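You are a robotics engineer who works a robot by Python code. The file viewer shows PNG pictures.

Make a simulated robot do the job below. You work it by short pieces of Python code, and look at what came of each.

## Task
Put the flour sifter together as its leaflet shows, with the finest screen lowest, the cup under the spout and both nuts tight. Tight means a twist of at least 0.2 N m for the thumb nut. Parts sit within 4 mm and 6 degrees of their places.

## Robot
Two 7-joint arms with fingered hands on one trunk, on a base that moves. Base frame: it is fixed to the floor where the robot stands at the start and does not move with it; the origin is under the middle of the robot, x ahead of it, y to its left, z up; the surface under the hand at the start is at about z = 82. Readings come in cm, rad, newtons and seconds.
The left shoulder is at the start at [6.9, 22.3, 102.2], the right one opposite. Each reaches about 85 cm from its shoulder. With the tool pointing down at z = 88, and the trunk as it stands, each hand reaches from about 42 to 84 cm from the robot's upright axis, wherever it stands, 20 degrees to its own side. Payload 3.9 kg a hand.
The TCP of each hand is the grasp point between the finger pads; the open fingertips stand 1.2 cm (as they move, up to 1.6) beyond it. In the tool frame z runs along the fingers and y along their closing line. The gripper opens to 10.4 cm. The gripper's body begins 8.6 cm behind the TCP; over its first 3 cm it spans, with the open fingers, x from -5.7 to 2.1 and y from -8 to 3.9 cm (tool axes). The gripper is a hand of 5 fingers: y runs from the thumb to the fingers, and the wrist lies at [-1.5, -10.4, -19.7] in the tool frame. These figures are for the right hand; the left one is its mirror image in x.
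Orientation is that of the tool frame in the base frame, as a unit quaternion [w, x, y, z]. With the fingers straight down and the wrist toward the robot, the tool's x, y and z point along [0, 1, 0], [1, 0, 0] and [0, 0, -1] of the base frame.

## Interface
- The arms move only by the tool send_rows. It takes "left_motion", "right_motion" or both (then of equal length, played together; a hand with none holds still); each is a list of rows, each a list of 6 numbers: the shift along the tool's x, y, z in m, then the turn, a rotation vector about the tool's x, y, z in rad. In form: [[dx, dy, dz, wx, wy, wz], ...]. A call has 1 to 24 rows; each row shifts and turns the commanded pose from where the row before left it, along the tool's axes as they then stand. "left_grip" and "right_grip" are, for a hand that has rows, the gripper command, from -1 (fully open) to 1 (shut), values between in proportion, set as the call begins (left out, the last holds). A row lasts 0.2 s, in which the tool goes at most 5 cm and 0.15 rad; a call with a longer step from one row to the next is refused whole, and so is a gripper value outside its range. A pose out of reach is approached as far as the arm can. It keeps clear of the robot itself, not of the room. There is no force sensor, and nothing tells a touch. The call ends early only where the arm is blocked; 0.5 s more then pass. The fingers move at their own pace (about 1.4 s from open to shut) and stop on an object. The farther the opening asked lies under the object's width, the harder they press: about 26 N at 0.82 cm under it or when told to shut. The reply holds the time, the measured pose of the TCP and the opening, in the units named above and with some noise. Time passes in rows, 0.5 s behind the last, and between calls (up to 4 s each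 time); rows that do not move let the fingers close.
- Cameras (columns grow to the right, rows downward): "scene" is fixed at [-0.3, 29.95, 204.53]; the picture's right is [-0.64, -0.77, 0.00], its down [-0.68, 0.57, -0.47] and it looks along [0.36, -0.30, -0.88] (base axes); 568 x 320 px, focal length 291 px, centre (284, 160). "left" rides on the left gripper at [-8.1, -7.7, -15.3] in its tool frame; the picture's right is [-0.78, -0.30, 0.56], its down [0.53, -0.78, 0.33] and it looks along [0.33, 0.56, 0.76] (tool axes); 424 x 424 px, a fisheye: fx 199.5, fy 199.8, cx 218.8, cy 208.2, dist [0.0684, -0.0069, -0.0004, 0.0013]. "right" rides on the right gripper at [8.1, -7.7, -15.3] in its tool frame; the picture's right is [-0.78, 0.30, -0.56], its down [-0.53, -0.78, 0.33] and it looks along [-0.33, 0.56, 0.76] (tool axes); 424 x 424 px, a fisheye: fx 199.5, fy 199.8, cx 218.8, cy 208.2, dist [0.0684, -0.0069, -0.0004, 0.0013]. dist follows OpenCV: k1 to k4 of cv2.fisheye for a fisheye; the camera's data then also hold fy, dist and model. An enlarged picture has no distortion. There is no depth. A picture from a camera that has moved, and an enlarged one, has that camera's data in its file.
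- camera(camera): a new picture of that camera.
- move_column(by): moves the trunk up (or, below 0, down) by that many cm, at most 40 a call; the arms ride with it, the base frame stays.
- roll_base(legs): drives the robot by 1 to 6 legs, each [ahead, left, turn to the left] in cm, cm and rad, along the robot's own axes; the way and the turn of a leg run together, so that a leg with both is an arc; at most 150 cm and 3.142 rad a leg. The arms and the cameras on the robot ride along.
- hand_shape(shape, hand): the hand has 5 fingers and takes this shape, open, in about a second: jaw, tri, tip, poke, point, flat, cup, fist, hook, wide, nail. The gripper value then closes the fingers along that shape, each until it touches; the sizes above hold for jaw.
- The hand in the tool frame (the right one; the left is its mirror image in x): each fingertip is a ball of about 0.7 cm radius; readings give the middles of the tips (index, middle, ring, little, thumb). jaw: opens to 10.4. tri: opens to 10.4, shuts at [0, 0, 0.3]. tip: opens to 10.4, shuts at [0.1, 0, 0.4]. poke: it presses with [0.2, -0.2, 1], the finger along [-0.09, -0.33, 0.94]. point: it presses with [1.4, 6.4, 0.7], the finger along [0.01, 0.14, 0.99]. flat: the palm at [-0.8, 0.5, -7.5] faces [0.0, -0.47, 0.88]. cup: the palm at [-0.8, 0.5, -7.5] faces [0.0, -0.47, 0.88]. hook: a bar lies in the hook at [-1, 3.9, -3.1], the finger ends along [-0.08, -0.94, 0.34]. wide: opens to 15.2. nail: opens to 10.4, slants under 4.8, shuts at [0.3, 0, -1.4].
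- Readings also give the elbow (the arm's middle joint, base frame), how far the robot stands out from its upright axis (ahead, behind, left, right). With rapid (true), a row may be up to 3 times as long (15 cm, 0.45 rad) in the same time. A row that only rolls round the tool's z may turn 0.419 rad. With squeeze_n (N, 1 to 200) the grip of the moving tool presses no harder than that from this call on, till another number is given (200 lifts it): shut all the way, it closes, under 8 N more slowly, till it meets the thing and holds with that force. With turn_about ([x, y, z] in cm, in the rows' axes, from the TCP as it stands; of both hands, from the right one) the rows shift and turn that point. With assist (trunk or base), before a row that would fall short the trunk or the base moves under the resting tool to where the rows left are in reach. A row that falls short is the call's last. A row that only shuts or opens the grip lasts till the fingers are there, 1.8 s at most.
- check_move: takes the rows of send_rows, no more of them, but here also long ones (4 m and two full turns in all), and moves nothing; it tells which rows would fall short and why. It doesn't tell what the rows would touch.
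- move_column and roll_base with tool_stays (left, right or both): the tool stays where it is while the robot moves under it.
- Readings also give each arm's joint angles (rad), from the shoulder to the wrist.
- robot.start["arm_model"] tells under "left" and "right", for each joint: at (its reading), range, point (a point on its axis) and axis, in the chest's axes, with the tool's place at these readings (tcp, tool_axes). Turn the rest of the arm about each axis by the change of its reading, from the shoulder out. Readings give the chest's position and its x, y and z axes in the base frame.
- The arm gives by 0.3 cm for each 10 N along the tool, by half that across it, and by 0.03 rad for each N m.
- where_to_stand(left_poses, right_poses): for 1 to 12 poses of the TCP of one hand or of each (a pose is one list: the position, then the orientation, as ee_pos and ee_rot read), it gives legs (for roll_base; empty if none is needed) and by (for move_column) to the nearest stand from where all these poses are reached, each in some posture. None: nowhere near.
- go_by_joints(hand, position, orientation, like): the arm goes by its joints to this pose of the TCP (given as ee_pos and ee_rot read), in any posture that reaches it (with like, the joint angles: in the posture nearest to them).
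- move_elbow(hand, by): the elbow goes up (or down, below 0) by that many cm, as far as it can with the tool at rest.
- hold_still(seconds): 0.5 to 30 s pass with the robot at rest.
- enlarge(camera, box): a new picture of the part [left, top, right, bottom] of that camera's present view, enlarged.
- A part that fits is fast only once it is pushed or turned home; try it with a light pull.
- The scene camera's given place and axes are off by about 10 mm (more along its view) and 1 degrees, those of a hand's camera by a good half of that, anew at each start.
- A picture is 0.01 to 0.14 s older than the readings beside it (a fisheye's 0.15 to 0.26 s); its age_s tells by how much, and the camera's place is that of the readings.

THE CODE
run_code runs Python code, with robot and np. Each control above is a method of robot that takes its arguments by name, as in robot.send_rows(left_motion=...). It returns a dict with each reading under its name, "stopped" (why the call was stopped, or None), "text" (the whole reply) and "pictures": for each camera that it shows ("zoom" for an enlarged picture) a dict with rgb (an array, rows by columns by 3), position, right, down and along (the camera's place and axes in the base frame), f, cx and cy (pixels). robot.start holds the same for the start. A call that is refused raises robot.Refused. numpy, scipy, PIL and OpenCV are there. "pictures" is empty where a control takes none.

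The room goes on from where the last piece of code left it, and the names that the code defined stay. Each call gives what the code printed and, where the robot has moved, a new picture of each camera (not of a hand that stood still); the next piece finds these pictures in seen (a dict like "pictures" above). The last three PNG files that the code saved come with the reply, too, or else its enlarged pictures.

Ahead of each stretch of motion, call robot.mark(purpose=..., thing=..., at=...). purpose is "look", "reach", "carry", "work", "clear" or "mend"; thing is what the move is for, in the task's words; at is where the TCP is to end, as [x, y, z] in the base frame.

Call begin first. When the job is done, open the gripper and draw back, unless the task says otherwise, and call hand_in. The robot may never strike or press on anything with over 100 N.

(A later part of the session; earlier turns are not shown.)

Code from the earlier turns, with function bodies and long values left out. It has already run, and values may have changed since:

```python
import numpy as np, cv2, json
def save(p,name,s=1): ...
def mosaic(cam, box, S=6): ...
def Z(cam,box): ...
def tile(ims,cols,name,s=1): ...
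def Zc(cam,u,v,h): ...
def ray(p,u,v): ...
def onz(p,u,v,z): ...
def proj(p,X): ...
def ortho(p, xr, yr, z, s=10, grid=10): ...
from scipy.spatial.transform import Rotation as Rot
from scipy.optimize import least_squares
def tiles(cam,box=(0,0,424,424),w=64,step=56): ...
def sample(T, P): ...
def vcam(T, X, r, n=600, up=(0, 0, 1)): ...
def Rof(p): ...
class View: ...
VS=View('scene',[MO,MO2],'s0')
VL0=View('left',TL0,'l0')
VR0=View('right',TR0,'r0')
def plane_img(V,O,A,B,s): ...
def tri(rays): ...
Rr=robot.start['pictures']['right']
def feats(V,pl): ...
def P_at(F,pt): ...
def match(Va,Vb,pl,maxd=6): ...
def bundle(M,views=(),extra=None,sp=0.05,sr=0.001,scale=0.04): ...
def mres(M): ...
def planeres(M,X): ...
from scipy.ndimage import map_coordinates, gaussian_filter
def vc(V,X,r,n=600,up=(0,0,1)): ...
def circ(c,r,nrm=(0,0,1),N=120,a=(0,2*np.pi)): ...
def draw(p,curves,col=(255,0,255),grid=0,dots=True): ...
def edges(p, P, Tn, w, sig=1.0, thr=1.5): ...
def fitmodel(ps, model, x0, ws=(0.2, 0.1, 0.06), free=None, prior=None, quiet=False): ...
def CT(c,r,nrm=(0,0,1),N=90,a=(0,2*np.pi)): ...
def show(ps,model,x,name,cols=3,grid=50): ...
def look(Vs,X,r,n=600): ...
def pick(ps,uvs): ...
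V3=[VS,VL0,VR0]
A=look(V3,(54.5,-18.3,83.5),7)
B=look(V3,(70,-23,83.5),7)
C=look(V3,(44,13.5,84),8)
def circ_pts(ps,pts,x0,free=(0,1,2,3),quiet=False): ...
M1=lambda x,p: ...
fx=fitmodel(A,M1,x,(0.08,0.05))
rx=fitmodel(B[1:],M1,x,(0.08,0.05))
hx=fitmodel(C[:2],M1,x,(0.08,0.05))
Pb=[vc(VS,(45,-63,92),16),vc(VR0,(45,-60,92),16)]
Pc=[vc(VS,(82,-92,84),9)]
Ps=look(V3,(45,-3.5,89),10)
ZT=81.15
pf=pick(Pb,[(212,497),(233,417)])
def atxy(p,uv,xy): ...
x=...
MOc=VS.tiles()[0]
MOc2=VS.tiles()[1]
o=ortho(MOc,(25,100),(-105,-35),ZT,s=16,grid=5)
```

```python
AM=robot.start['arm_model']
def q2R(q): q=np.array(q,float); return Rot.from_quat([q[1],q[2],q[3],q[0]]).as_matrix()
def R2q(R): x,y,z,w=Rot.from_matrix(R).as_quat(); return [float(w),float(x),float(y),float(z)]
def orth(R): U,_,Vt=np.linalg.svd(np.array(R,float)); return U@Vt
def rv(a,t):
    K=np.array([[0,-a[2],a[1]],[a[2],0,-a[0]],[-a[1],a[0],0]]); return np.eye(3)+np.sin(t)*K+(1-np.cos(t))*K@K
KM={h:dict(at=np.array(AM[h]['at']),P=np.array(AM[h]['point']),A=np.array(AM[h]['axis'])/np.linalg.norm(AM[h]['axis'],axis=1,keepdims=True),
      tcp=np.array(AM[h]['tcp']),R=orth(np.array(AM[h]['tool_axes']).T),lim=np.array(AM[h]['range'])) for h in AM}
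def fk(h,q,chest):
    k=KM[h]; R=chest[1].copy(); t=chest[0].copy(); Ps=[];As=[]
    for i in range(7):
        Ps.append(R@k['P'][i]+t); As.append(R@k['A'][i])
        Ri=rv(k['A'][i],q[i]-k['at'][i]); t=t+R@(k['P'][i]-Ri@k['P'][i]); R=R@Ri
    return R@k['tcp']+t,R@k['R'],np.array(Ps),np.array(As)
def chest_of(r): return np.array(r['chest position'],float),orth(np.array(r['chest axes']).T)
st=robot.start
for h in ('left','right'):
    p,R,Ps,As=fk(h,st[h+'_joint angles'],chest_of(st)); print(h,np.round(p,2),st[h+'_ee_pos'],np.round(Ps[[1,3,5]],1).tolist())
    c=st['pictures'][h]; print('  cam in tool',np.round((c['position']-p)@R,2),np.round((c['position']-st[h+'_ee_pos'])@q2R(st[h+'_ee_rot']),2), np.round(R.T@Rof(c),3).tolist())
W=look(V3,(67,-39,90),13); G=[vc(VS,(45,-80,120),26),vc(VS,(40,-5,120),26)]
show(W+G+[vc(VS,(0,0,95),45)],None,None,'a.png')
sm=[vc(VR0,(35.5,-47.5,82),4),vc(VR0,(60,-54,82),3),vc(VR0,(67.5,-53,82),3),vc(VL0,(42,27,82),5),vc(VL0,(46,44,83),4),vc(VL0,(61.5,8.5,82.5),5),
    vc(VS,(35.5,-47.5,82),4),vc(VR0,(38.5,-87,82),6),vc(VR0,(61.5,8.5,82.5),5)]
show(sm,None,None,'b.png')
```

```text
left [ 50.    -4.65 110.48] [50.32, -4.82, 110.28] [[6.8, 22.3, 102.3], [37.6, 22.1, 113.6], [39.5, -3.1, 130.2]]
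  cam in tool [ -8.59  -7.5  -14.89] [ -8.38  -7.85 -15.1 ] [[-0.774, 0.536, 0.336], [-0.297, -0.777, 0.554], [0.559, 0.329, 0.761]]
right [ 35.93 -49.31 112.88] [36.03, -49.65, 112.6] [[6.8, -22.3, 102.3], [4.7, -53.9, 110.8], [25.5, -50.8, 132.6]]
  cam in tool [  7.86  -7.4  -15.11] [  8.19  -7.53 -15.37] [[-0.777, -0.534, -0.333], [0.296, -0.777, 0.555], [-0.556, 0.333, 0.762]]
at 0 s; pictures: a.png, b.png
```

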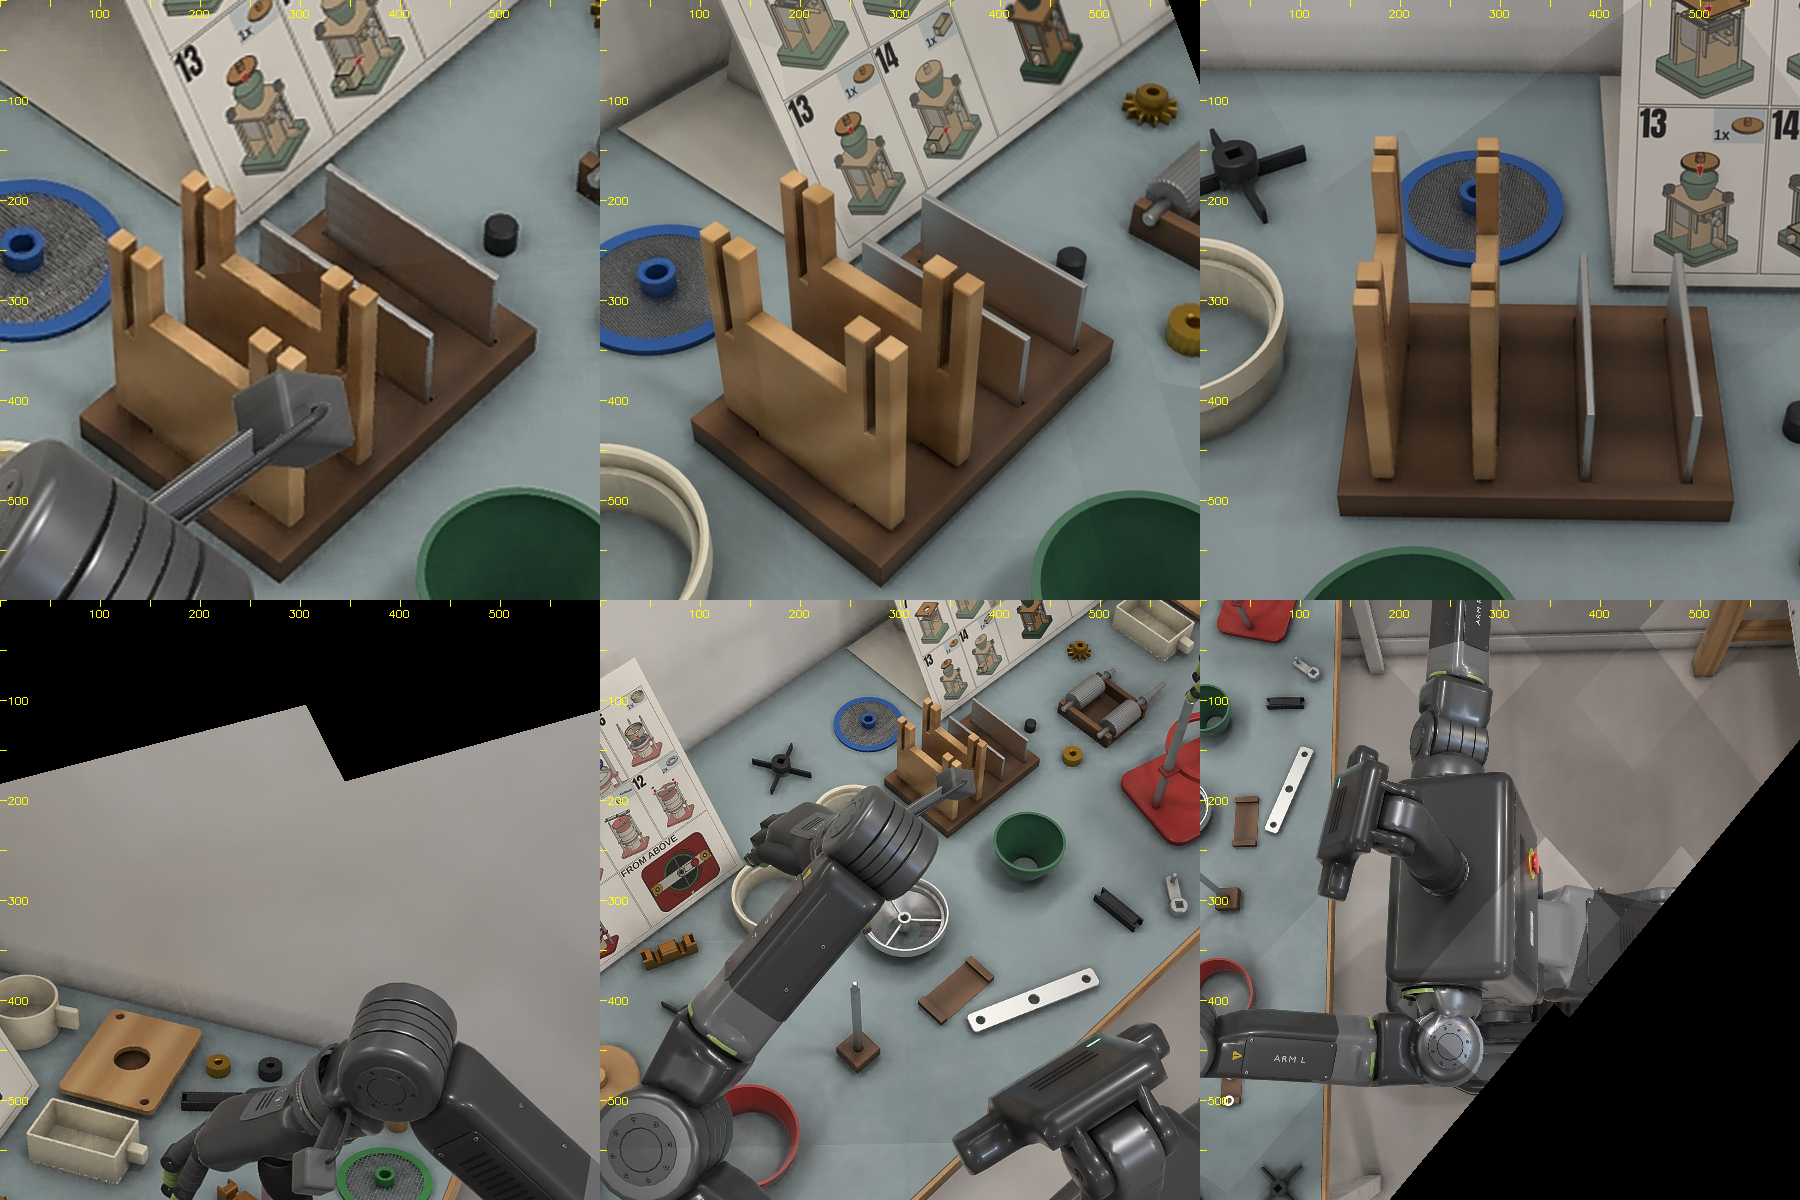

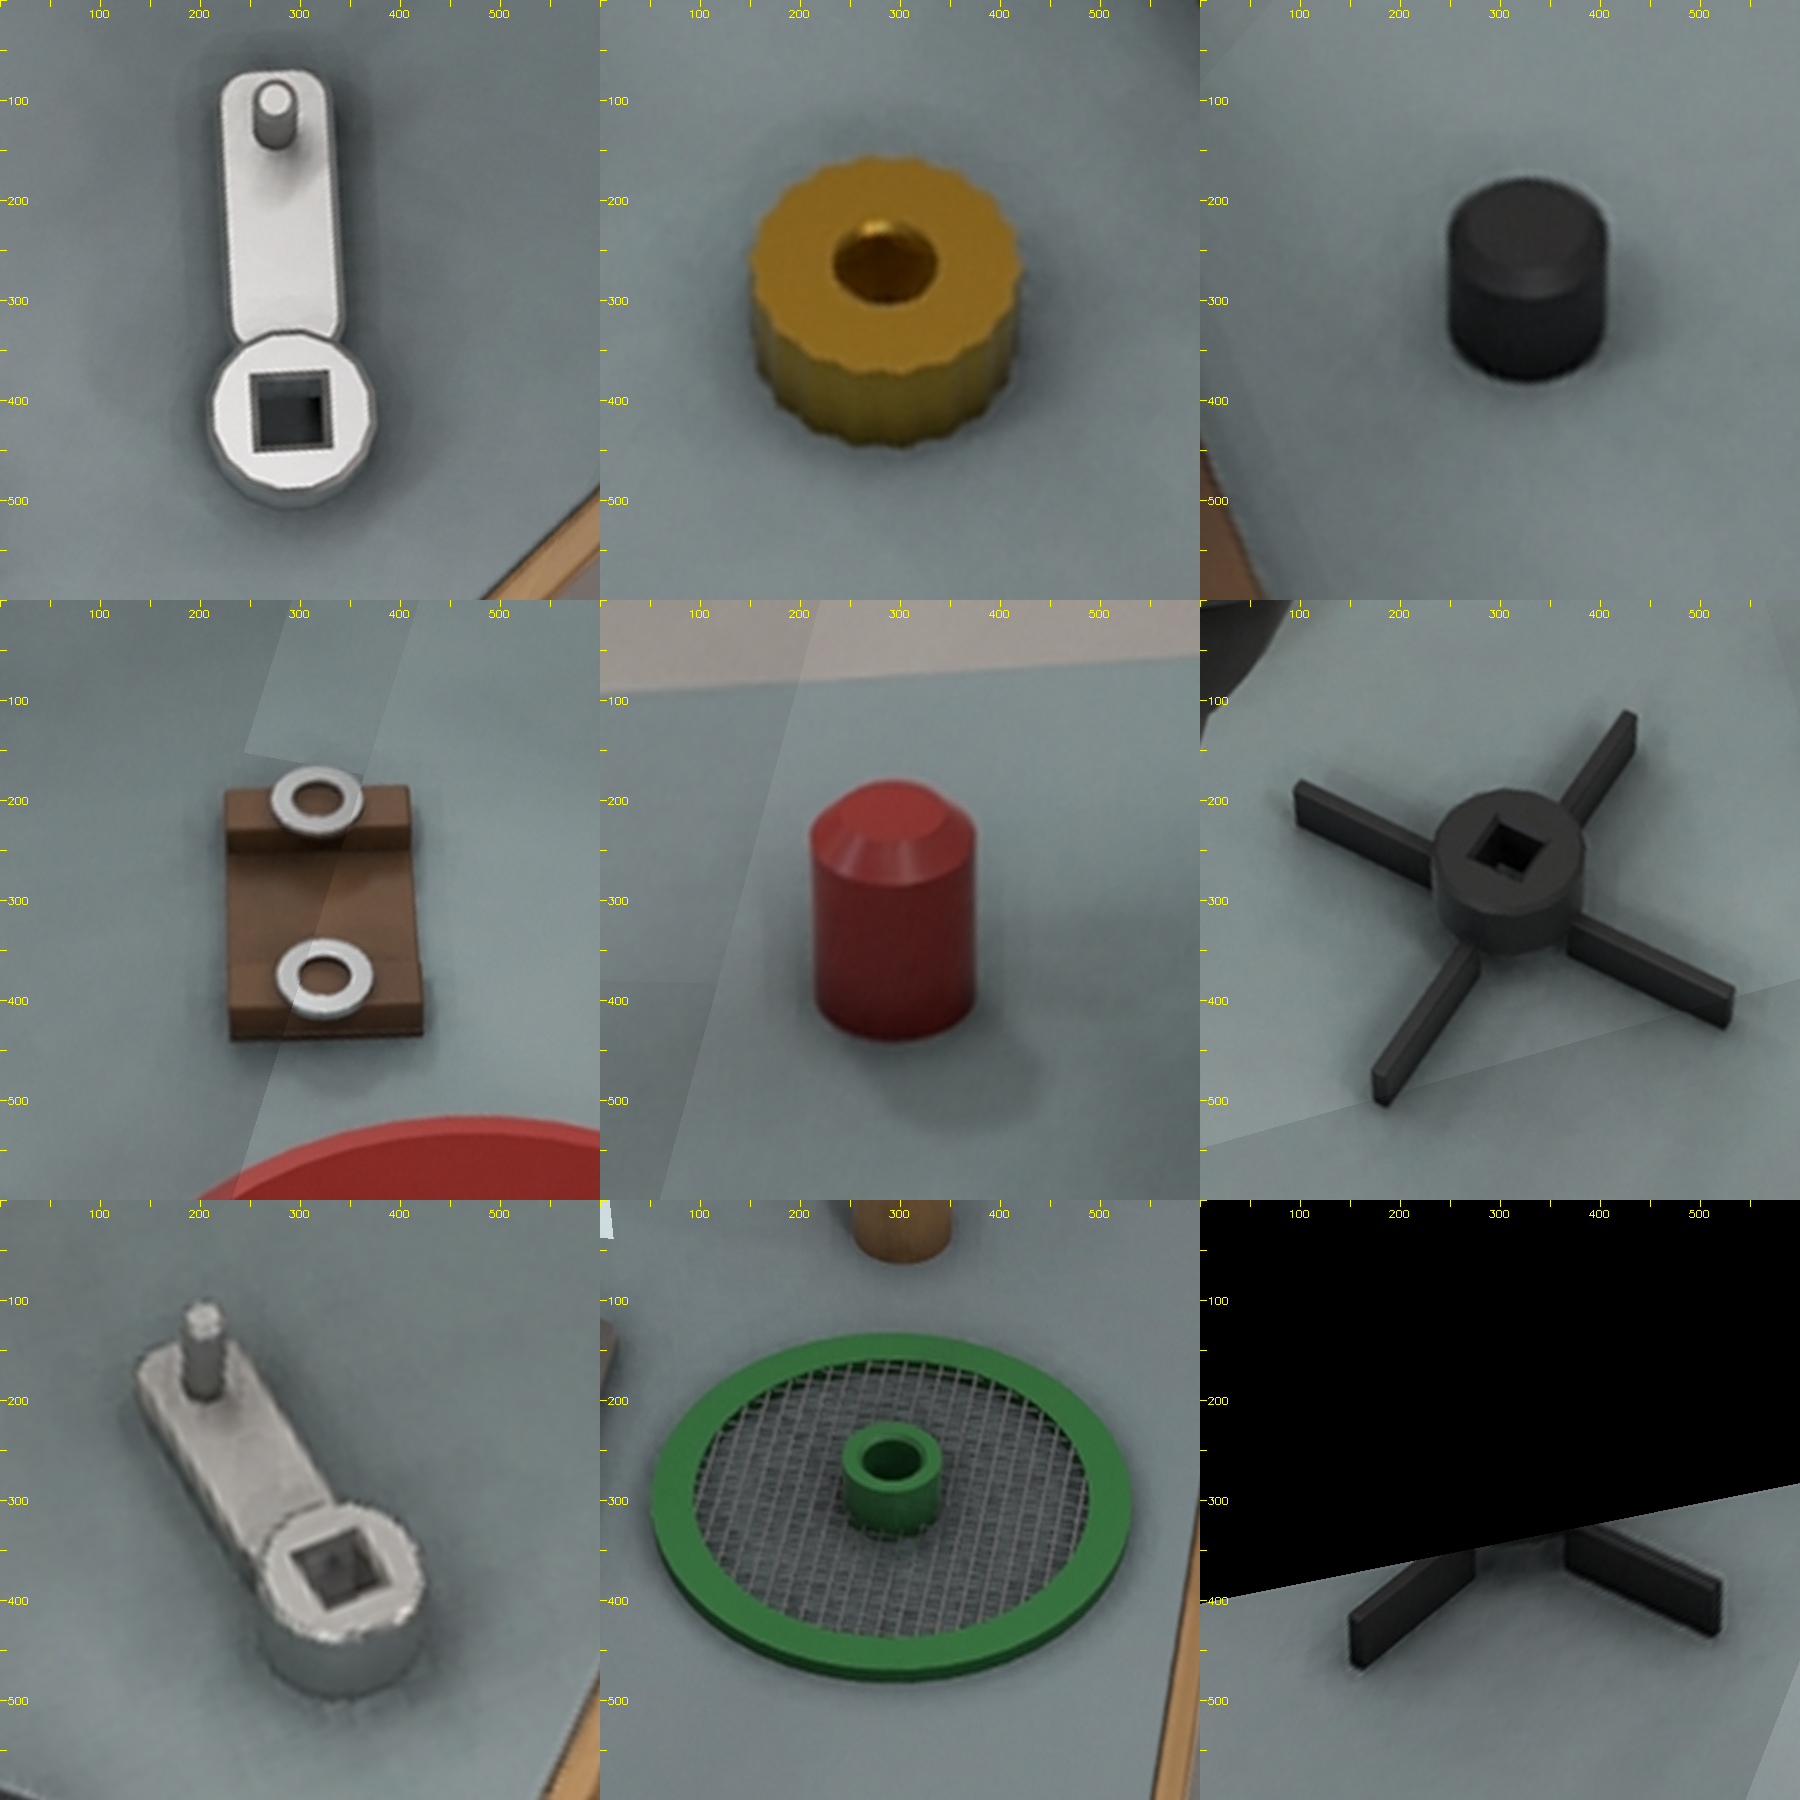

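```python
print('wood tops');
for a in [[(122,237),(115,229),(186,143)],[(292,355),(293,348),(165,297)],[(193,177),(193,177),(288,143)],[(364,293),(369,280),(283,297)]]: pick(W,a)
print('metal');pick(W,[(262,225),(263,243),(383,255)]);pick(W,[(495,277),(483,285),(498,416)]);pick(W,[(330,167),(325,196),(479,256)])
print('green funnel'); Gf=look(V3,(53,-36,86),7); 
print('crank hub',);pick([sm[0],sm[6]],[(291,411),(340,368)]);print('pin');pick([sm[0],sm[6]],[(275,99),(204,118)])
print('oat posts',onz(MOc,531,1190,83.2),onz(MOc,453,1385,83.2)); print(atxy(MOc,(480,1115),onz(MOc,531,1190,83.2)))
print('yellow screen',onz(MOc,273,1146,81.5),'green',onz(sm[7],291,302,81.5),'blue',onz(MOc,1065,596,81.5))
print('spiders',onz(MOc,626,1622,83.5),onz(sm[5],308,248,83.5),onz(MOc,930,653,83.5))
print('washers',onz(sm[3],317,198,82.4),onz(sm[3],325,374,82.4),'knob',onz(sm[4],294,390,ZT),'nut1',onz(sm[1],286,262,82.3),'nut2',onz(MOc,1676,416,82.3),'cap',onz(sm[2],327,225,82.6))
print('camera housing corners (right)'); 
cR=VR0.pose()[0]; print(cR, proj(MOc,cR), proj(MOc,fk('right',st['right_joint angles'],chest_of(st))[2][[1,3,5]]))
G=[vc(VS,(34,-49,122),16,900),vc(VS,(46,-6,120),16,900)]
show(G,None,None,'a.png',2)
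for pose in ([80,-97.5,84.3],):
    pass
def Rt(psi,lean=0,pitch=0,h='right'):
    # psi: azimuth of tool y (deg); lean: about tool y, index side up; pitch: wrist lower
    a=np.radians(psi); y=np.array([np.cos(a),np.sin(a),0]); z=np.array([0,0,-1.]); x=np.cross(y,z)
    R=np.stack([x,y,z],1); s=1 if h=='right' else -1
    return R@rv([0,1,0],s*np.radians(lean))@rv([1,0,0],-np.radians(pitch))
print(np.round(Rt(-70,40),2)); print(np.round(Rt(0,0,15),2))
def pose7(p,R): return [float(v) for v in p]+R2q(R)
r=robot.where_to_stand(right_poses=[pose7([80,-97.5,84.3],Rt(-70,40))]); print(r['text'])
r=robot.where_to_stand(right_poses=[pose7([82,-36,82.3],Rt(-100,27))]); print(r['text'])
r=robot.where_to_stand(right_poses=[pose7([80,-97.5,84.3],Rt(-70,40)),pose7([40,-61.5,85.7],Rt(-101,40))]); print(r['text'])
```

```text
wood tops
[ 72.31 -33.67  94.24] [0.04 0.01 0.04]
[ 62.63 -34.04  94.2 ] [0.09 0.07 0.01]
[ 72.57 -38.17  94.23] [0.06 0.04 0.03]
[ 62.88 -38.59  94.21] [0.01 0.02 0.01]
metal
[ 72.95 -42.62  87.3 ] [0.05 0.04 0.07]
[ 63.29 -47.65  87.29] [0.01 0.04 0.03]
[ 73.1  -47.23  87.41] [0.02 0.02 0.02]
green funnel
crank hub
[ 34.38 -46.35  82.59] [0.01 0.01]
pin
[ 37.54 -48.87  83.25] [0. 0.]
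oat posts [63.47189571 30.6937662  83.2       ] [54.37341122 42.50269993 83.2       ]
[63.47 30.43 96.36]
yellow screen [80.07251637 43.78386849 81.5       ] green [ 38.77422193 -87.39978928  81.5       ] blue [ 83.16081774 -37.05106883  81.5       ]
spiders [33.16844482 41.7988133  83.5       ] [61.83157887  8.68362079 83.5       ] [ 84.43230755 -22.66361285  83.5       ]
washers [42.25944785 29.00206813 82.4       ] [42.43414891 24.9874961  82.4       ] knob [45.94539954 44.45796946 81.15      ] nut1 [ 60.28429741 -53.96390559  82.3       ] nut2 [ 61.84887021 -96.95911767  82.3       ] cap [ 67.87122424 -53.3926816   82.6       ]
camera housing corners (right)
[ 28.43159292 -41.27385145 128.17971166] [1720.50187306  577.78562143] [[1661.36857815 1212.90222561]
 [2054.50754193  885.37804241]
 [1895.44750797  471.64640678]]
[[ 0.72  0.34  0.6 ]
 [ 0.26 -0.94  0.22]
 [ 0.64  0.   -0.77]]
[[ 0.    0.97  0.26]
 [ 1.    0.    0.  ]
 [ 0.    0.26 -0.97]]
legs: [[15.0, -45.0, 0.0]]
by: 0.0
legs: [[15.0, 0.0, 0.0], [0.0, 0.0, 0.262]]
by: 0.0
legs: [[7.5, -60.0, 0.0]]
by: 0.0
at 0 s; pictures: scene, a.png
```

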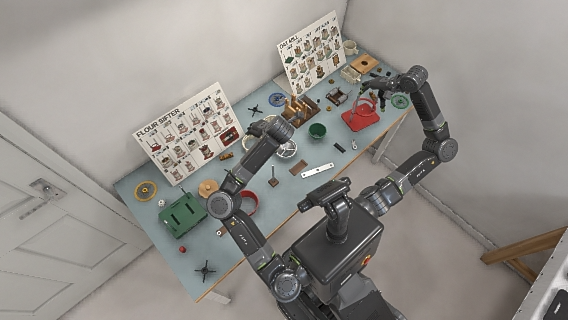

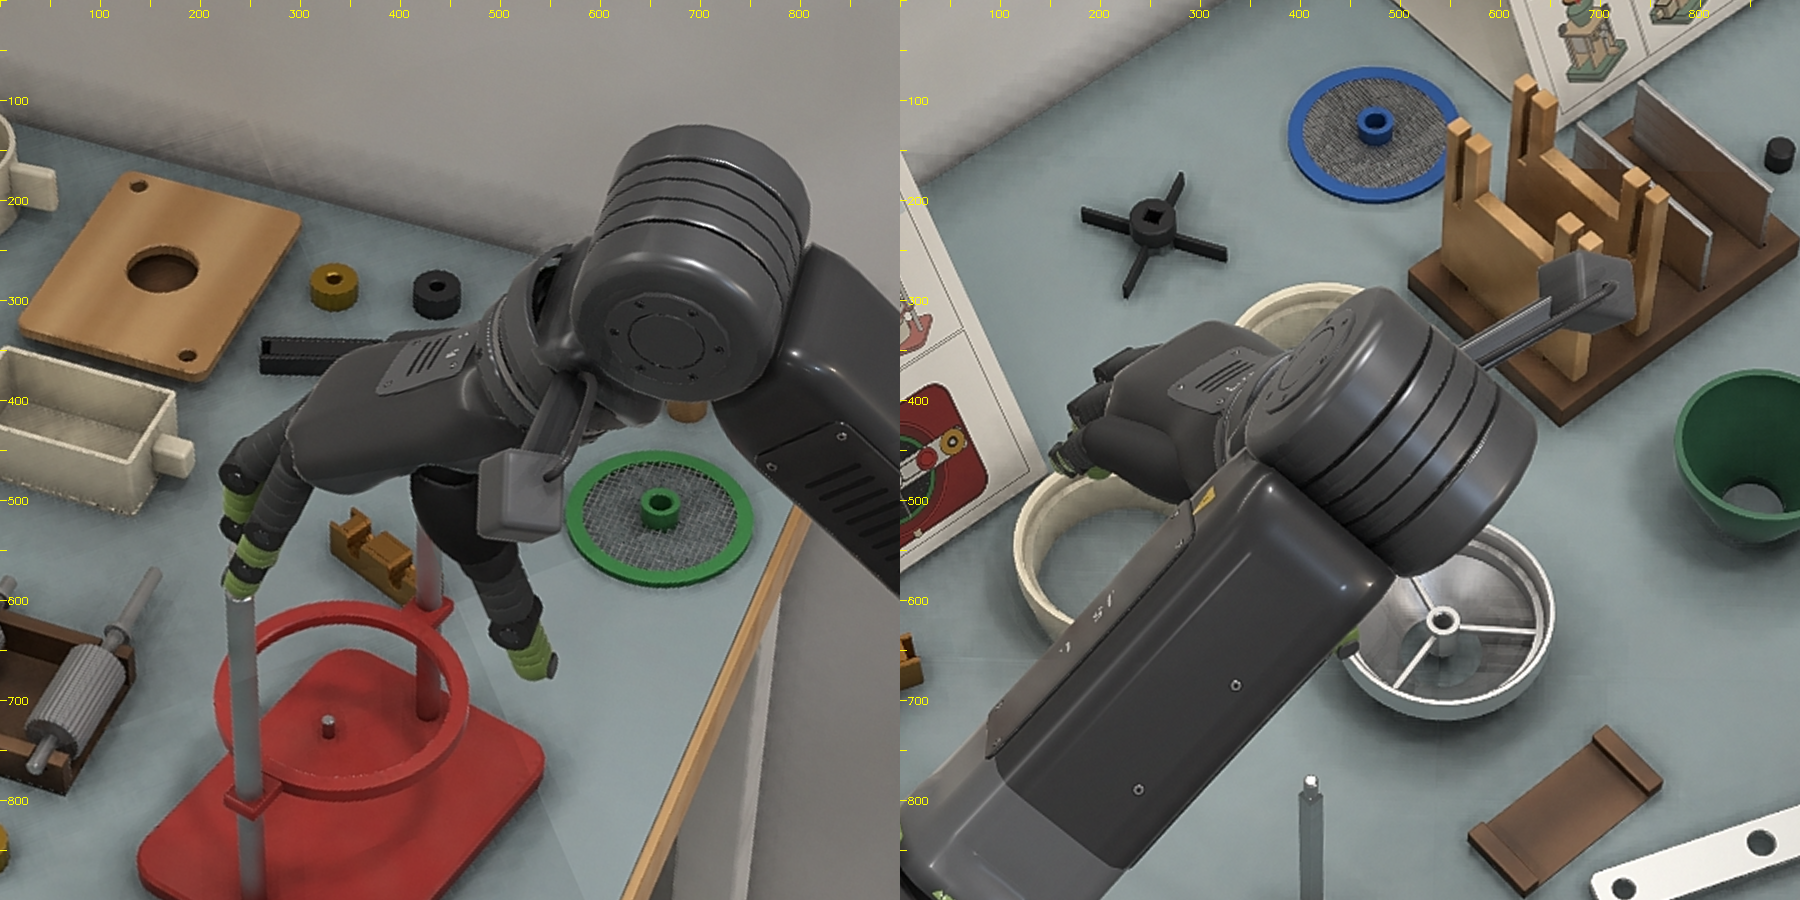

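```python
def sd_box(P,c,h,yaw=0):
    a=np.radians(yaw); Q=P-np.array(c,float); Q=np.stack([Q[...,0]*np.cos(a)+Q[...,1]*np.sin(a),-Q[...,0]*np.sin(a)+Q[...,1]*np.cos(a),Q[...,2]],-1)
    d=abs(Q)-np.array(h); return np.linalg.norm(np.maximum(d,0),axis=-1)+np.minimum(d.max(-1),0)
def sd_cyl(P,c,r,z0,z1,ri=None):
    rr=np.hypot(P[...,0]-c[0],P[...,1]-c[1]); dr=rr-r if ri is None else np.maximum(rr-r,ri-rr)
    d=np.stack([dr,np.maximum(z0-P[...,2],P[...,2]-z1)],-1); return np.linalg.norm(np.maximum(d,0),axis=-1)+np.minimum(d.max(-1),0)
def sd_leaf(P,y0,y1):
    # solid wedge behind the sloping card
    dx=((74.8+0.563*(P[...,2]-82)-0.0437*P[...,1])-P[...,0])*0.87
    d=np.stack([dx,np.maximum(y0-P[...,1],P[...,1]-y1),P[...,2]-109],-1); return np.linalg.norm(np.maximum(d,0),axis=-1)+np.minimum(d.max(-1),0)
SC=np.array([45.35,-62.6]); SA=-11.2
def su(u,v,z=0): a=np.radians(SA); return np.array([SC[0]+u*np.cos(a)-v*np.sin(a),SC[1]+u*np.sin(a)+v*np.cos(a),z])
ENV={'table':lambda P:sd_box(P,(62.5,-25,78.6),(33,78.5,2.55),2.4),
 'wallR':lambda P:P[...,1]-(-104.3+0.042*(P[...,0]-50)),'wallB':lambda P:(96-0.042*P[...,1]-1.5)-P[...,0],
 'leaf1':lambda P:sd_leaf(P,-8.5,35),'leaf2':lambda P:sd_leaf(P,-87.3,-44),
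 'wood':lambda P:sd_box(P,(67.6,-36.1,87.7),(5.5,2.9,6.6),2.4),'rack':lambda P:sd_box(P,(68,-40.8,82),(6.8,9,1),2.4),'metal':lambda P:sd_box(P,(68.1,-45.2,84.3),(5,2.5,3.2),2.4),
 'gfun':lambda P:sd_cyl(P,(50.7,-36),4.4,81,87.5),'rolls':lambda P:sd_box(P,(63,-64,83.2),(5.5,6,2.2)),
 'drawer':lambda P:sd_box(P,(68.5,-80,83.3),(6.5,3.2,2.3)),'lid':lambda P:sd_box(P,(71,-94.5,81.6),(5.8,7.6,0.6),2.4),
 'wknob':lambda P:sd_cyl(P,(40,-95.5),1.1,81,85),'crank2':lambda P:sd_box(P,(45.5,-86,82),(1.3,4,1.5)),'bear':lambda P:sd_box(P,(50.5,-78.5,82),(3.5,1.5,1.2),-25),
 'oatbase':lambda P:sd_box(P,(59,36.5,82.2),(7.5,8.3,1.2),2.4),'oatp1':lambda P:sd_cyl(P,(63.5,30.6),0.6,81,96.5),'oatp2':lambda P:sd_cyl(P,(54.4,42.5),0.6,81,96.5),
 'disc':lambda P:sd_cyl(P,(62,21),4.6,81,83.5),'chan':lambda P:sd_box(P,(39.5,-40.7,81.7),(3.5,1.2,0.7)),
 'plate':lambda P:sd_box(P,su(0,0,81.8),(6.8,9.2,0.66),SA),'postL':lambda P:sd_cyl(P,su(0,7),0.6,82,105.6),'postR':lambda P:sd_cyl(P,su(0,-7),0.6,82,105.6),
 'sring':lambda P:sd_cyl(P,SC,5.85,89.3,90.1,5.0),
 'cup':lambda P:sd_cyl(P,(85.3,-95.5),4.06,81,85.7,3.7),'funnel':lambda P:sd_cyl(P,(54.83,-18.67),5.35,81,85.35),'shaft':lambda P:sd_cyl(P,(45.5,-3.5),0.6,81,99),
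 'ringA':lambda P:sd_cyl(P,(69.8,-23),5.35,81,85.5,4.5),'ringB':lambda P:sd_cyl(P,(67.5,-8.7),5.35,81,85.5,4.5),'hopper':lambda P:sd_cyl(P,(44.7,13.1),5.9,81,86.1,4.5),
 'knob':lambda P:sd_cyl(P,(45.9,44.5),1.1,81,84.3)}
def seg(a,b,r0,r1,n):
    t=np.linspace(0,1,n)[:,None]; return np.hstack([np.array(a,float)*(1-t)+np.array(b,float)*t,r0*(1-t)+r1*t])
def handsph(w,h='right',tips=None):
    k=w/10.4; S=[]; N=[]
    def add(s,n): S.append(s); N.extend([n]*len(s))
    tp=[(0.6,0.7+5.2*k,0.4),(-1.1,0.7+5.2*k,0.4),(-2.75,0.8+5.2*k,0),(-4.25,1+4.7*k,-1.2-0.7*k)]
    if tips is not None: tp=[np.array(t)*[1 if h=='right' else -1,1,1] for t in tips[:4]]
    for nm,t,xm in zip(('index','middle','ring','little'),tp,(1.0,-0.9,-2.8,-4.6)):
        kk=(t[1]-0.7)/5.2; pip=((xm+t[0])/2,3.1+2.8*kk,-3.8-0.7*kk+min(0,t[2])*0.4); dip=((xm+3*t[0])/4,t[1]+1.4-0.9*kk,t[2]-2)
        add(seg((xm,2.3,-8.5),pip,1.3,1.0,5),nm); add(seg(pip,dip,1.0,0.9,3),nm); add(seg(dip,t,0.85,0.7,4),nm)
    tt=(0,-0.8-5.2*k,0.3) if tips is None else np.array(tips[4])*[1 if h=='right' else -1,1,1]
    m=(0.2,-3.0-2.5*k,-4.8); add(seg((0.3,-4.2,-9),m,2.1,1.5,5),'thumb'); add(seg(m,tt,1.2,0.7,7),'thumb')
    for x in (0.1,-1.8,-3.7): add(seg((x,1.6,-9.4),(x*0.8-0.3,-5,-12.5),2.0,2.5,6),'palm')
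    add(seg((-1.5,-6,-13.9),(-1.5,-8,-16.5),3.5,3.5,2),'neck'); add(seg((-1.5,-10.4,-19.7),(-1.5,-10.4,-19.7),5.8,5.8,1),'wrist')
    add(seg((2,-7.5,-15.5),(8,-8.4,-16.3),1.2,1.2,4),'cam'); add(seg((8.5,-8.3,-16.1),(8.5,-8.3,-16.1),2.4,2.4,1),'cam')
    S=np.vstack(S)
    if h=='left': S[:,0]*=-1
    return S,N
def clear(h,p,R,w,arm=None,skip=(),top=3,tips=None):
    S,N=handsph(w,h,tips); P=S[:,:3]@R.T+p; r=S[:,3]; N=list(N)
    if arm is not None:
        a=np.vstack([seg(arm[1],arm[3],6,6,8),seg(arm[3],arm[5],5.5,5,8),seg(arm[3],arm[3],7,7,1)]); P=np.vstack([P,a[:,:3]]); r=np.r_[r,a[:,3]]; N+=['upper']*8+['fore']*8+['elbow']
    o=[]
    for k,f in ENV.items():
        if k in skip: continue
        d=f(P)-r; i=d.argmin(); o.append((round(float(d[i]),1),k,N[i]))
    return sorted(o)[:top]
def chest_at(x,y,hd,c0=None):
    c,R=c0 or CH0; Z_=rv([0,0,1],np.radians(hd)); return Z_@c+np.array([x,y,0]),Z_@R
def chest_rel(r):
    c,R=chest_of(r); x,y,a=r['robot x, y, heading']; Z_=rv([0,0,1],-a); return Z_@(c-np.array([x,y,0])),Z_@R
CH0=chest_rel(st)
def swivel(Ps,h):
    s,e,w=Ps[1],Ps[3],Ps[5]; a=(w-s)/np.linalg.norm(w-s); dn=np.array([0,0,-1.]); dn-=a*(dn@a); dn/=np.linalg.norm(dn); out=np.cross(a,dn)*(1 if h=='left' else -1)
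    return np.degrees(np.arctan2((e-s)@out,(e-s)@dn))
def ik(h,p,R,chest,q0,sw=None,it=60):
    q=np.array(q0,float); lim=KM[h]['lim']
    for _ in range(it):
        t,Rc,Ps,As=fk(h,q,chest); e=np.r_[(p-t)/30,Rot.from_matrix(R@Rc.T).as_rotvec()]
        J=np.vstack([np.cross(As,t-Ps).T/30,As.T])
        if sw is not None:
            s0=swivel(Ps,h); js=np.zeros(7)
            for i in range(4):
                P2=Ps.copy(); 
                for k in (3,5):
                    if k>i: P2[k]=Ps[k]+1e-4*np.cross(As[i],Ps[k]-Ps[i])
                js[i]=np.radians(swivel(P2,h)-s0)/1e-4
            J=np.vstack([J,js*0.3]); e=np.r_[e,np.radians((sw-s0+180)%360-180)*0.3]
        if np.linalg.norm(e)<1e-3: break
        dq=J.T@np.linalg.solve(J@J.T+1e-3*np.eye(len(e)),e); dq*=min(1,0.5/abs(dq).max()); q=np.clip(q+dq,lim[:,0],lim[:,1])
    t,Rc,Ps,As=fk(h,q,chest)
    return q,np.linalg.norm(e),Ps
Q0={h:np.array(st[h+'_joint angles']) for h in ('left','right')}
print([swivel(fk(h,Q0[h],chest_of(st))[2],h) for h in Q0])
def survey(h,p,R,stand,w=3,skip=(),sws=(30,50,70,90,110),c0=None,tips=None):
    ch=chest_at(*stand,c0=c0); p=np.array(p,float)
    for sw in sws:
        q,e,Ps=ik(h,p,R,ch,Q0[h],sw); lim=KM[h]['lim']; m=np.minimum(q-lim[:,0],lim[:,1]-q)
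        print('  sw',sw,'ok' if e<5e-3 else 'NO %.2f'%e,np.round(q,2).tolist(),'m %.2f j%d'%(m.min(),m.argmin()+1),'elb',np.round(Ps[3]).tolist(),clear(h,p,R,w,Ps,skip,tips=tips))
for stand in [(12,-45,0),(12,-48,-15),(0,-40,-20)]:
    print(stand,'cup'); survey('right',(80,-97.5,84.3),Rt(-70,40),stand,skip=('table','cup'))
    print(stand,'cup place'); survey('right',su(-5.5,0,85.7),Rt(SA-90,40),stand,skip=('table','plate','sring'))
    print(stand,'screen place'); survey('right',su(0,0,91.6),Rt(-72,27),stand,skip=('sring',))
```

```text
[np.float64(77.13377588318897), np.float64(61.44315356742554)]
(12, -45, 0) cup
  sw 30 ok [0.93, 0.68, -0.04, 1.36, 0.29, -1.24, 1.31] m 0.76 j6 elb [37.0, -88.0, 85.0] [(-1.2, 'wallR', 'little'), (-0.7, 'crank2', 'fore'), (-0.3, 'lid', 'little')]
  sw 50 ok [0.99, 0.89, -0.36, 1.36, 0.47, -1.16, 1.53] m 0.85 j6 elb [35.0, -92.0, 89.0] [(-1.2, 'wallR', 'little'), (-0.9, 'wknob', 'elbow'), (-0.3, 'lid', 'little')]
  sw 70 ok [1.2, 1.06, -0.81, 1.36, 0.64, -1.04, 1.75] m 0.97 j6 elb [34.0, -95.0, 94.0] [(-1.2, 'wallR', 'little'), (-0.3, 'lid', 'little'), (3.5, 'wknob', 'elbow')]
  sw 90 ok [1.63, 1.15, -1.48, 1.36, 0.79, -0.89, 1.96] m 1.05 j7 elb [33.0, -97.0, 100.0] [(-1.2, 'wallR', 'little'), (-0.3, 'lid', 'little'), (7.3, 'leaf2', 'thumb')]
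  sw 110 ok [-1.04, 2.05, 0.95, 1.36, 0.91, -0.72, 2.16] m 0.11 j1 elb [34.0, -96.0, 106.0] [(-1.2, 'wallR', 'little'), (-0.3, 'lid', 'little'), (7.3, 'leaf2', 'thumb')]
(12, -45, 0) cup place
  sw 30 NO 2.44 [2.07, -0.11, -0.01, 2.51, 2.86, -2.01, 3.0] m 0.00 j4 elb [49.0, -64.0, 114.0] [(1.0, 'postR', 'upper'), (4.3, 'postL', 'elbow'), (13.7, 'bear', 'index')]
  sw 50 NO 2.24 [2.09, 0.06, -0.06, 2.51, 2.86, -2.01, 3.0] m 0.00 j4 elb [49.0, -69.0, 114.0] [(0.2, 'postR', 'upper'), (5.8, 'postL', 'thumb'), (13.7, 'bear', 'index')]
  sw 70 NO 2.24 [2.11, 0.05, -0.05, 2.51, 2.86, -2.01, 3.0] m 0.00 j4 elb [49.0, -69.0, 115.0] [(0.7, 'postR', 'upper'), (5.8, 'postL', 'thumb'), (13.7, 'bear', 'index')]
  sw 90 NO 1.58 [1.86, 0.1, -1.34, 2.51, 1.9, -2.01, 3.0] m 0.00 j4 elb [51.0, -69.0, 105.0] [(-4.1, 'postR', 'upper'), (0.5, 'postL', 'fore'), (13.7, 'bear', 'index')]
  sw 110 NO 1.00 [-1.01, 2.57, 1.45, 2.51, 1.81, -2.01, 3.0] m 0.00 j2 elb [45.0, -84.0, 112.0] [(-0.7, 'postR', 'fore'), (3.2, 'postL', 'fore'), (13.7, 'bear', 'index')]
(12, -45, 0) screen place
  sw 30 NO 1.52 [1.77, 0.26, -0.2, 2.51, 2.42, -2.01, 3.0] m 0.00 j4 elb [50.0, -75.0, 104.0] [(-2.0, 'postR', 'upper'), (2.9, 'postL', 'cam'), (7.2, 'plate', 'ring')]
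  sw 50 NO 1.37 [1.76, 0.28, -0.4, 2.51, 2.2, -2.01, 3.0] m 0.00 j4 elb [50.0, -76.0, 104.0] [(-1.8, 'postR', 'upper'), (2.9, 'postL', 'cam'), (7.2, 'plate', 'ring')]
  sw 70 NO 1.03 [1.76, 0.36, -0.78, 2.51, 1.83, -2.01, 3.0] m 0.00 j4 elb [50.0, -78.0, 103.0] [(-2.9, 'postR', 'fore'), (2.9, 'postL', 'cam'), (7.2, 'plate', 'ring')]
  sw 90 NO 0.47 [-1.15, 2.57, 1.88, 2.51, 1.59, -2.01, 3.0] m 0.00 j1 elb [46.0, -84.0, 109.0] [(0.2, 'postR', 'fore'), (2.9, 'postL', 'cam'), (7.2, 'plate', 'ring')]
  sw 110 NO 0.28 [-0.84, 2.57, 1.49, 2.51, 1.65, -1.99, 3.0] m 0.00 j4 elb [43.0, -84.0, 117.0] [(0.7, 'postR', 'middle'), (2.9, 'postL', 'cam'), (7.2, 'plate', 'ring')]
(12, -48, -15) cup
  sw 30 ok [1.21, 0.37, -0.39, 1.13, 0.21, -1.17, 1.38] m 0.77 j2 elb [36.0, -89.0, 87.0] [(-1.2, 'wallR', 'little'), (-0.3, 'lid', 'little'), (0.1, 'wknob', 'elbow')]
  sw 50 ok [1.31, 0.52, -0.73, 1.13, 0.42, -1.11, 1.58] m 0.90 j6 elb [34.0, -93.0, 91.0] [(-1.2, 'wallR', 'little'), (-0.3, 'lid', 'little'), (0.6, 'wknob', 'elbow')]
  sw 70 NO 2.68 [-1.15, 2.02, 2.57, 2.51, 0.21, -1.8, 2.14] m 0.00 j1 elb [19.0, -103.0, 107.0] [(-4.5, 'wallR', 'elbow'), (-0.3, 'lid', 'little'), (7.3, 'leaf2', 'thumb')]
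  sw 90 NO 0.74 [-1.15, 2.38, 1.58, 1.31, 0.75, -0.95, 2.03] m 0.00 j1 elb [31.0, -98.0, 108.0] [(-1.2, 'wallR', 'little'), (-0.3, 'lid', 'little'), (7.3, 'leaf2', 'thumb')]
  sw 110 NO 0.17 [-1.15, 2.5, 1.15, 1.14, 0.97, -0.74, 2.13] m 0.00 j1 elb [34.0, -96.0, 107.0] [(-1.2, 'wallR', 'little'), (-0.3, 'lid', 'little'), (7.3, 'leaf2', 'thumb')]
(12, -48, -15) cup place
  sw 30 NO 1.12 [0.75, -0.4, -1.52, 2.19, -2.0, -2.01, 1.14] m 0.00 j2 elb [31.0, -61.0, 77.0] [(5.5, 'postR', 'index'), (5.8, 'postL', 'thumb'), (8.8, 'chan', 'fore')]
  sw 50 NO 2.21 [1.84, -0.23, -0.25, 2.51, 2.5, -2.01, 3.0] m 0.00 j4 elb [45.0, -72.0, 106.0] [(-4.8, 'postR', 'elbow'), (5.8, 'postL', 'thumb'), (13.7, 'bear', 'index')]
  sw 70 NO 1.99 [1.72, -0.31, -0.81, 2.51, 1.98, -2.01, 3.0] m 0.00 j4 elb [45.0, -68.0, 102.0] [(-5.9, 'postR', 'elbow'), (5.0, 'postL', 'elbow'), (13.4, 'bear', 'elbow')]
  sw 90 NO 1.49 [1.8, -0.15, -1.52, 2.51, 1.6, -2.01, 3.0] m 0.00 j4 elb [45.0, -73.0, 103.0] [(-4.2, 'postR', 'fore'), (5.8, 'postL', 'thumb'), (13.3, 'bear', 'elbow')]
  sw 110 NO 0.89 [-1.08, 2.57, 1.49, 2.51, 1.68, -2.01, 3.0] m 0.00 j2 elb [35.0, -94.0, 110.0] [(3.9, 'wallR', 'elbow'), (4.1, 'postR', 'fore'), (5.8, 'postL', 'thumb')]
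(12, -48, -15) screen place
  sw 30 NO 1.64 [1.65, -0.14, -0.31, 2.51, 2.08, -2.01, 3.0] m 0.00 j4 elb [45.0, -75.0, 100.0] [(-2.4, 'postR', 'elbow'), (2.9, 'postL', 'cam'), (7.2, 'plate', 'ring')]
  sw 50 NO 2.96 [-1.15, 2.57, 2.57, 2.41, -2.86, -1.6, 0.06] m 0.00 j1 elb [34.0, -95.0, 110.0] [(0.7, 'postR', 'middle'), (2.9, 'postL', 'cam'), (3.2, 'wallR', 'elbow')]
  sw 70 NO 0.99 [-1.15, 2.57, 2.35, 2.51, 1.29, -2.01, 3.0] m 0.00 j1 elb [34.0, -95.0, 110.0] [(0.7, 'postR', 'middle'), (2.9, 'postL', 'cam'), (3.4, 'wallR', 'elbow')]
  sw 90 NO 0.31 [-1.15, 2.57, 1.83, 2.47, 1.33, -2.01, 3.0] m 0.00 j1 elb [35.0, -94.0, 109.0] [(0.7, 'postR', 'middle'), (2.9, 'postL', 'cam'), (3.7, 'wallR', 'elbow')]
  sw 110 NO 0.32 [-0.95, 2.57, 1.56, 2.47, 1.51, -1.98, 3.0] m 0.00 j2 elb [34.0, -94.0, 114.0] [(0.7, 'postR', 'middle'), (2.9, 'postL', 'cam'), (4.2, 'wallR', 'elbow')]
(0, -40, -20) cup
  sw 30 NO 3.47 [-1.15, 2.23, 2.57, 2.51, -0.26, -1.75, 2.1] m 0.00 j1 elb [9.0, -94.0, 108.0] [(-1.2, 'wallR', 'little'), (-0.3, 'lid', 'little'), (7.3, 'leaf2', 'thumb')]
  sw 50 NO 3.48 [-1.15, 2.17, 2.57, 2.51, -0.22, -1.73, 2.17] m 0.00 j1 elb [7.0, -95.0, 108.0] [(-1.2, 'wallR', 'little'), (-0.3, 'lid', 'little'), (7.3, 'leaf2', 'thumb')]
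  sw 70 NO 3.50 [-1.15, 2.1, 2.57, 2.51, -0.19, -1.7, 2.23] m 0.00 j1 elb [5.0, -95.0, 108.0] [(-1.2, 'wallR', 'little'), (-0.3, 'lid', 'little'), (7.3, 'leaf2', 'thumb')]
  sw 90 NO 1.15 [-1.15, 2.57, 1.62, 0.2, 1.16, -0.54, 1.4] m 0.00 j1 elb [19.0, -88.0, 108.0] [(-9.5, 'wallR', 'fore'), (-0.3, 'lid', 'little'), (7.3, 'leaf2', 'thumb')]
  sw 110 NO 5.26 [1.11, 2.57, 1.47, 0.03, 2.27, 1.03, 3.0] m 0.00 j2 elb [-28.0, -71.0, 120.0] [(-1.2, 'wallR', 'little'), (-0.3, 'lid', 'little'), (7.3, 'leaf2', 'thumb')]
(0, -40, -20) cup place
  sw 30 NO 0.74 [0.9, -0.12, -1.02, 2.21, -0.83, -2.01, 1.83] m 0.00 j6 elb [20.0, -65.0, 78.0] [(5.5, 'postR', 'index'), (5.8, 'postL', 'thumb'), (13.7, 'bear', 'index')]
  sw 50 NO 1.33 [1.15, -0.08, -1.28, 2.44, -0.5, -2.01, 2.19] m 0.00 j6 elb [25.0, -68.0, 84.0] [(5.5, 'postR', 'index'), (5.8, 'postL', 'thumb'), (13.7, 'bear', 'index')]
  sw 70 NO 0.91 [1.49, 0.13, -1.33, 2.29, 0.69, -2.01, 3.0] m 0.00 j6 elb [27.0, -76.0, 93.0] [(5.5, 'postR', 'index'), (5.8, 'postL', 'thumb'), (13.5, 'crank2', 'elbow')]
  sw 90 NO 0.53 [-1.15, 2.57, 1.62, 2.27, 0.89, -2.01, 3.0] m 0.00 j1 elb [19.0, -88.0, 108.0] [(5.5, 'postR', 'index'), (5.8, 'postL', 'thumb'), (10.6, 'wallR', 'elbow')]
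  sw 110 NO 0.58 [-1.1, 2.57, 1.3, 2.25, 1.26, -2.0, 3.0] m 0.00 j2 elb [19.0, -88.0, 109.0] [(5.5, 'postR', 'index'), (5.8, 'postL', 'thumb'), (10.6, 'wallR', 'elbow')]
(0, -40, -20) screen place
  sw 30 NO 3.20 [-1.15, 2.01, 2.57, 1.51, -2.86, -2.01, 0.96] m 0.00 j1 elb [2.0, -96.0, 107.0] [(0.7, 'postR', 'middle'), (2.9, 'postL', 'cam'), (3.7, 'wallR', 'elbow')]
  sw 50 NO 3.02 [-1.15, 1.97, 2.57, 1.88, -2.86, -2.01, 1.2] m 0.00 j1 elb [1.0, -96.0, 107.0] [(0.7, 'postR', 'middle'), (2.9, 'postL', 'cam'), (3.6, 'wallR', 'elbow')]
  sw 70 NO 0.91 [-1.15, 2.57, 2.08, 2.26, 0.76, -2.01, 2.36] m 0.00 j1 elb [19.0, -88.0, 109.0] [(0.7, 'postR', 'middle'), (2.9, 'postL', 'cam'), (7.2, 'plate', 'ring')]
  sw 90 NO 0.35 [-1.15, 2.57, 1.69, 2.11, 0.99, -1.97, 2.58] m 0.00 j1 elb [19.0, -88.0, 109.0] [(0.7, 'postR', 'middle'), (2.9, 'postL', 'cam'), (7.2, 'plate', 'ring')]
  sw 110 NO 0.28 [-0.94, 2.57, 1.35, 2.1, 1.18, -1.69, 2.73] m 0.00 j2 elb [17.0, -88.0, 114.0] [(0.7, 'postR', 'middle'), (2.9, 'postL', 'cam'), (7.2, 'plate', 'ring')]
at 0 s; pictures: none, as the robot has not moved
```

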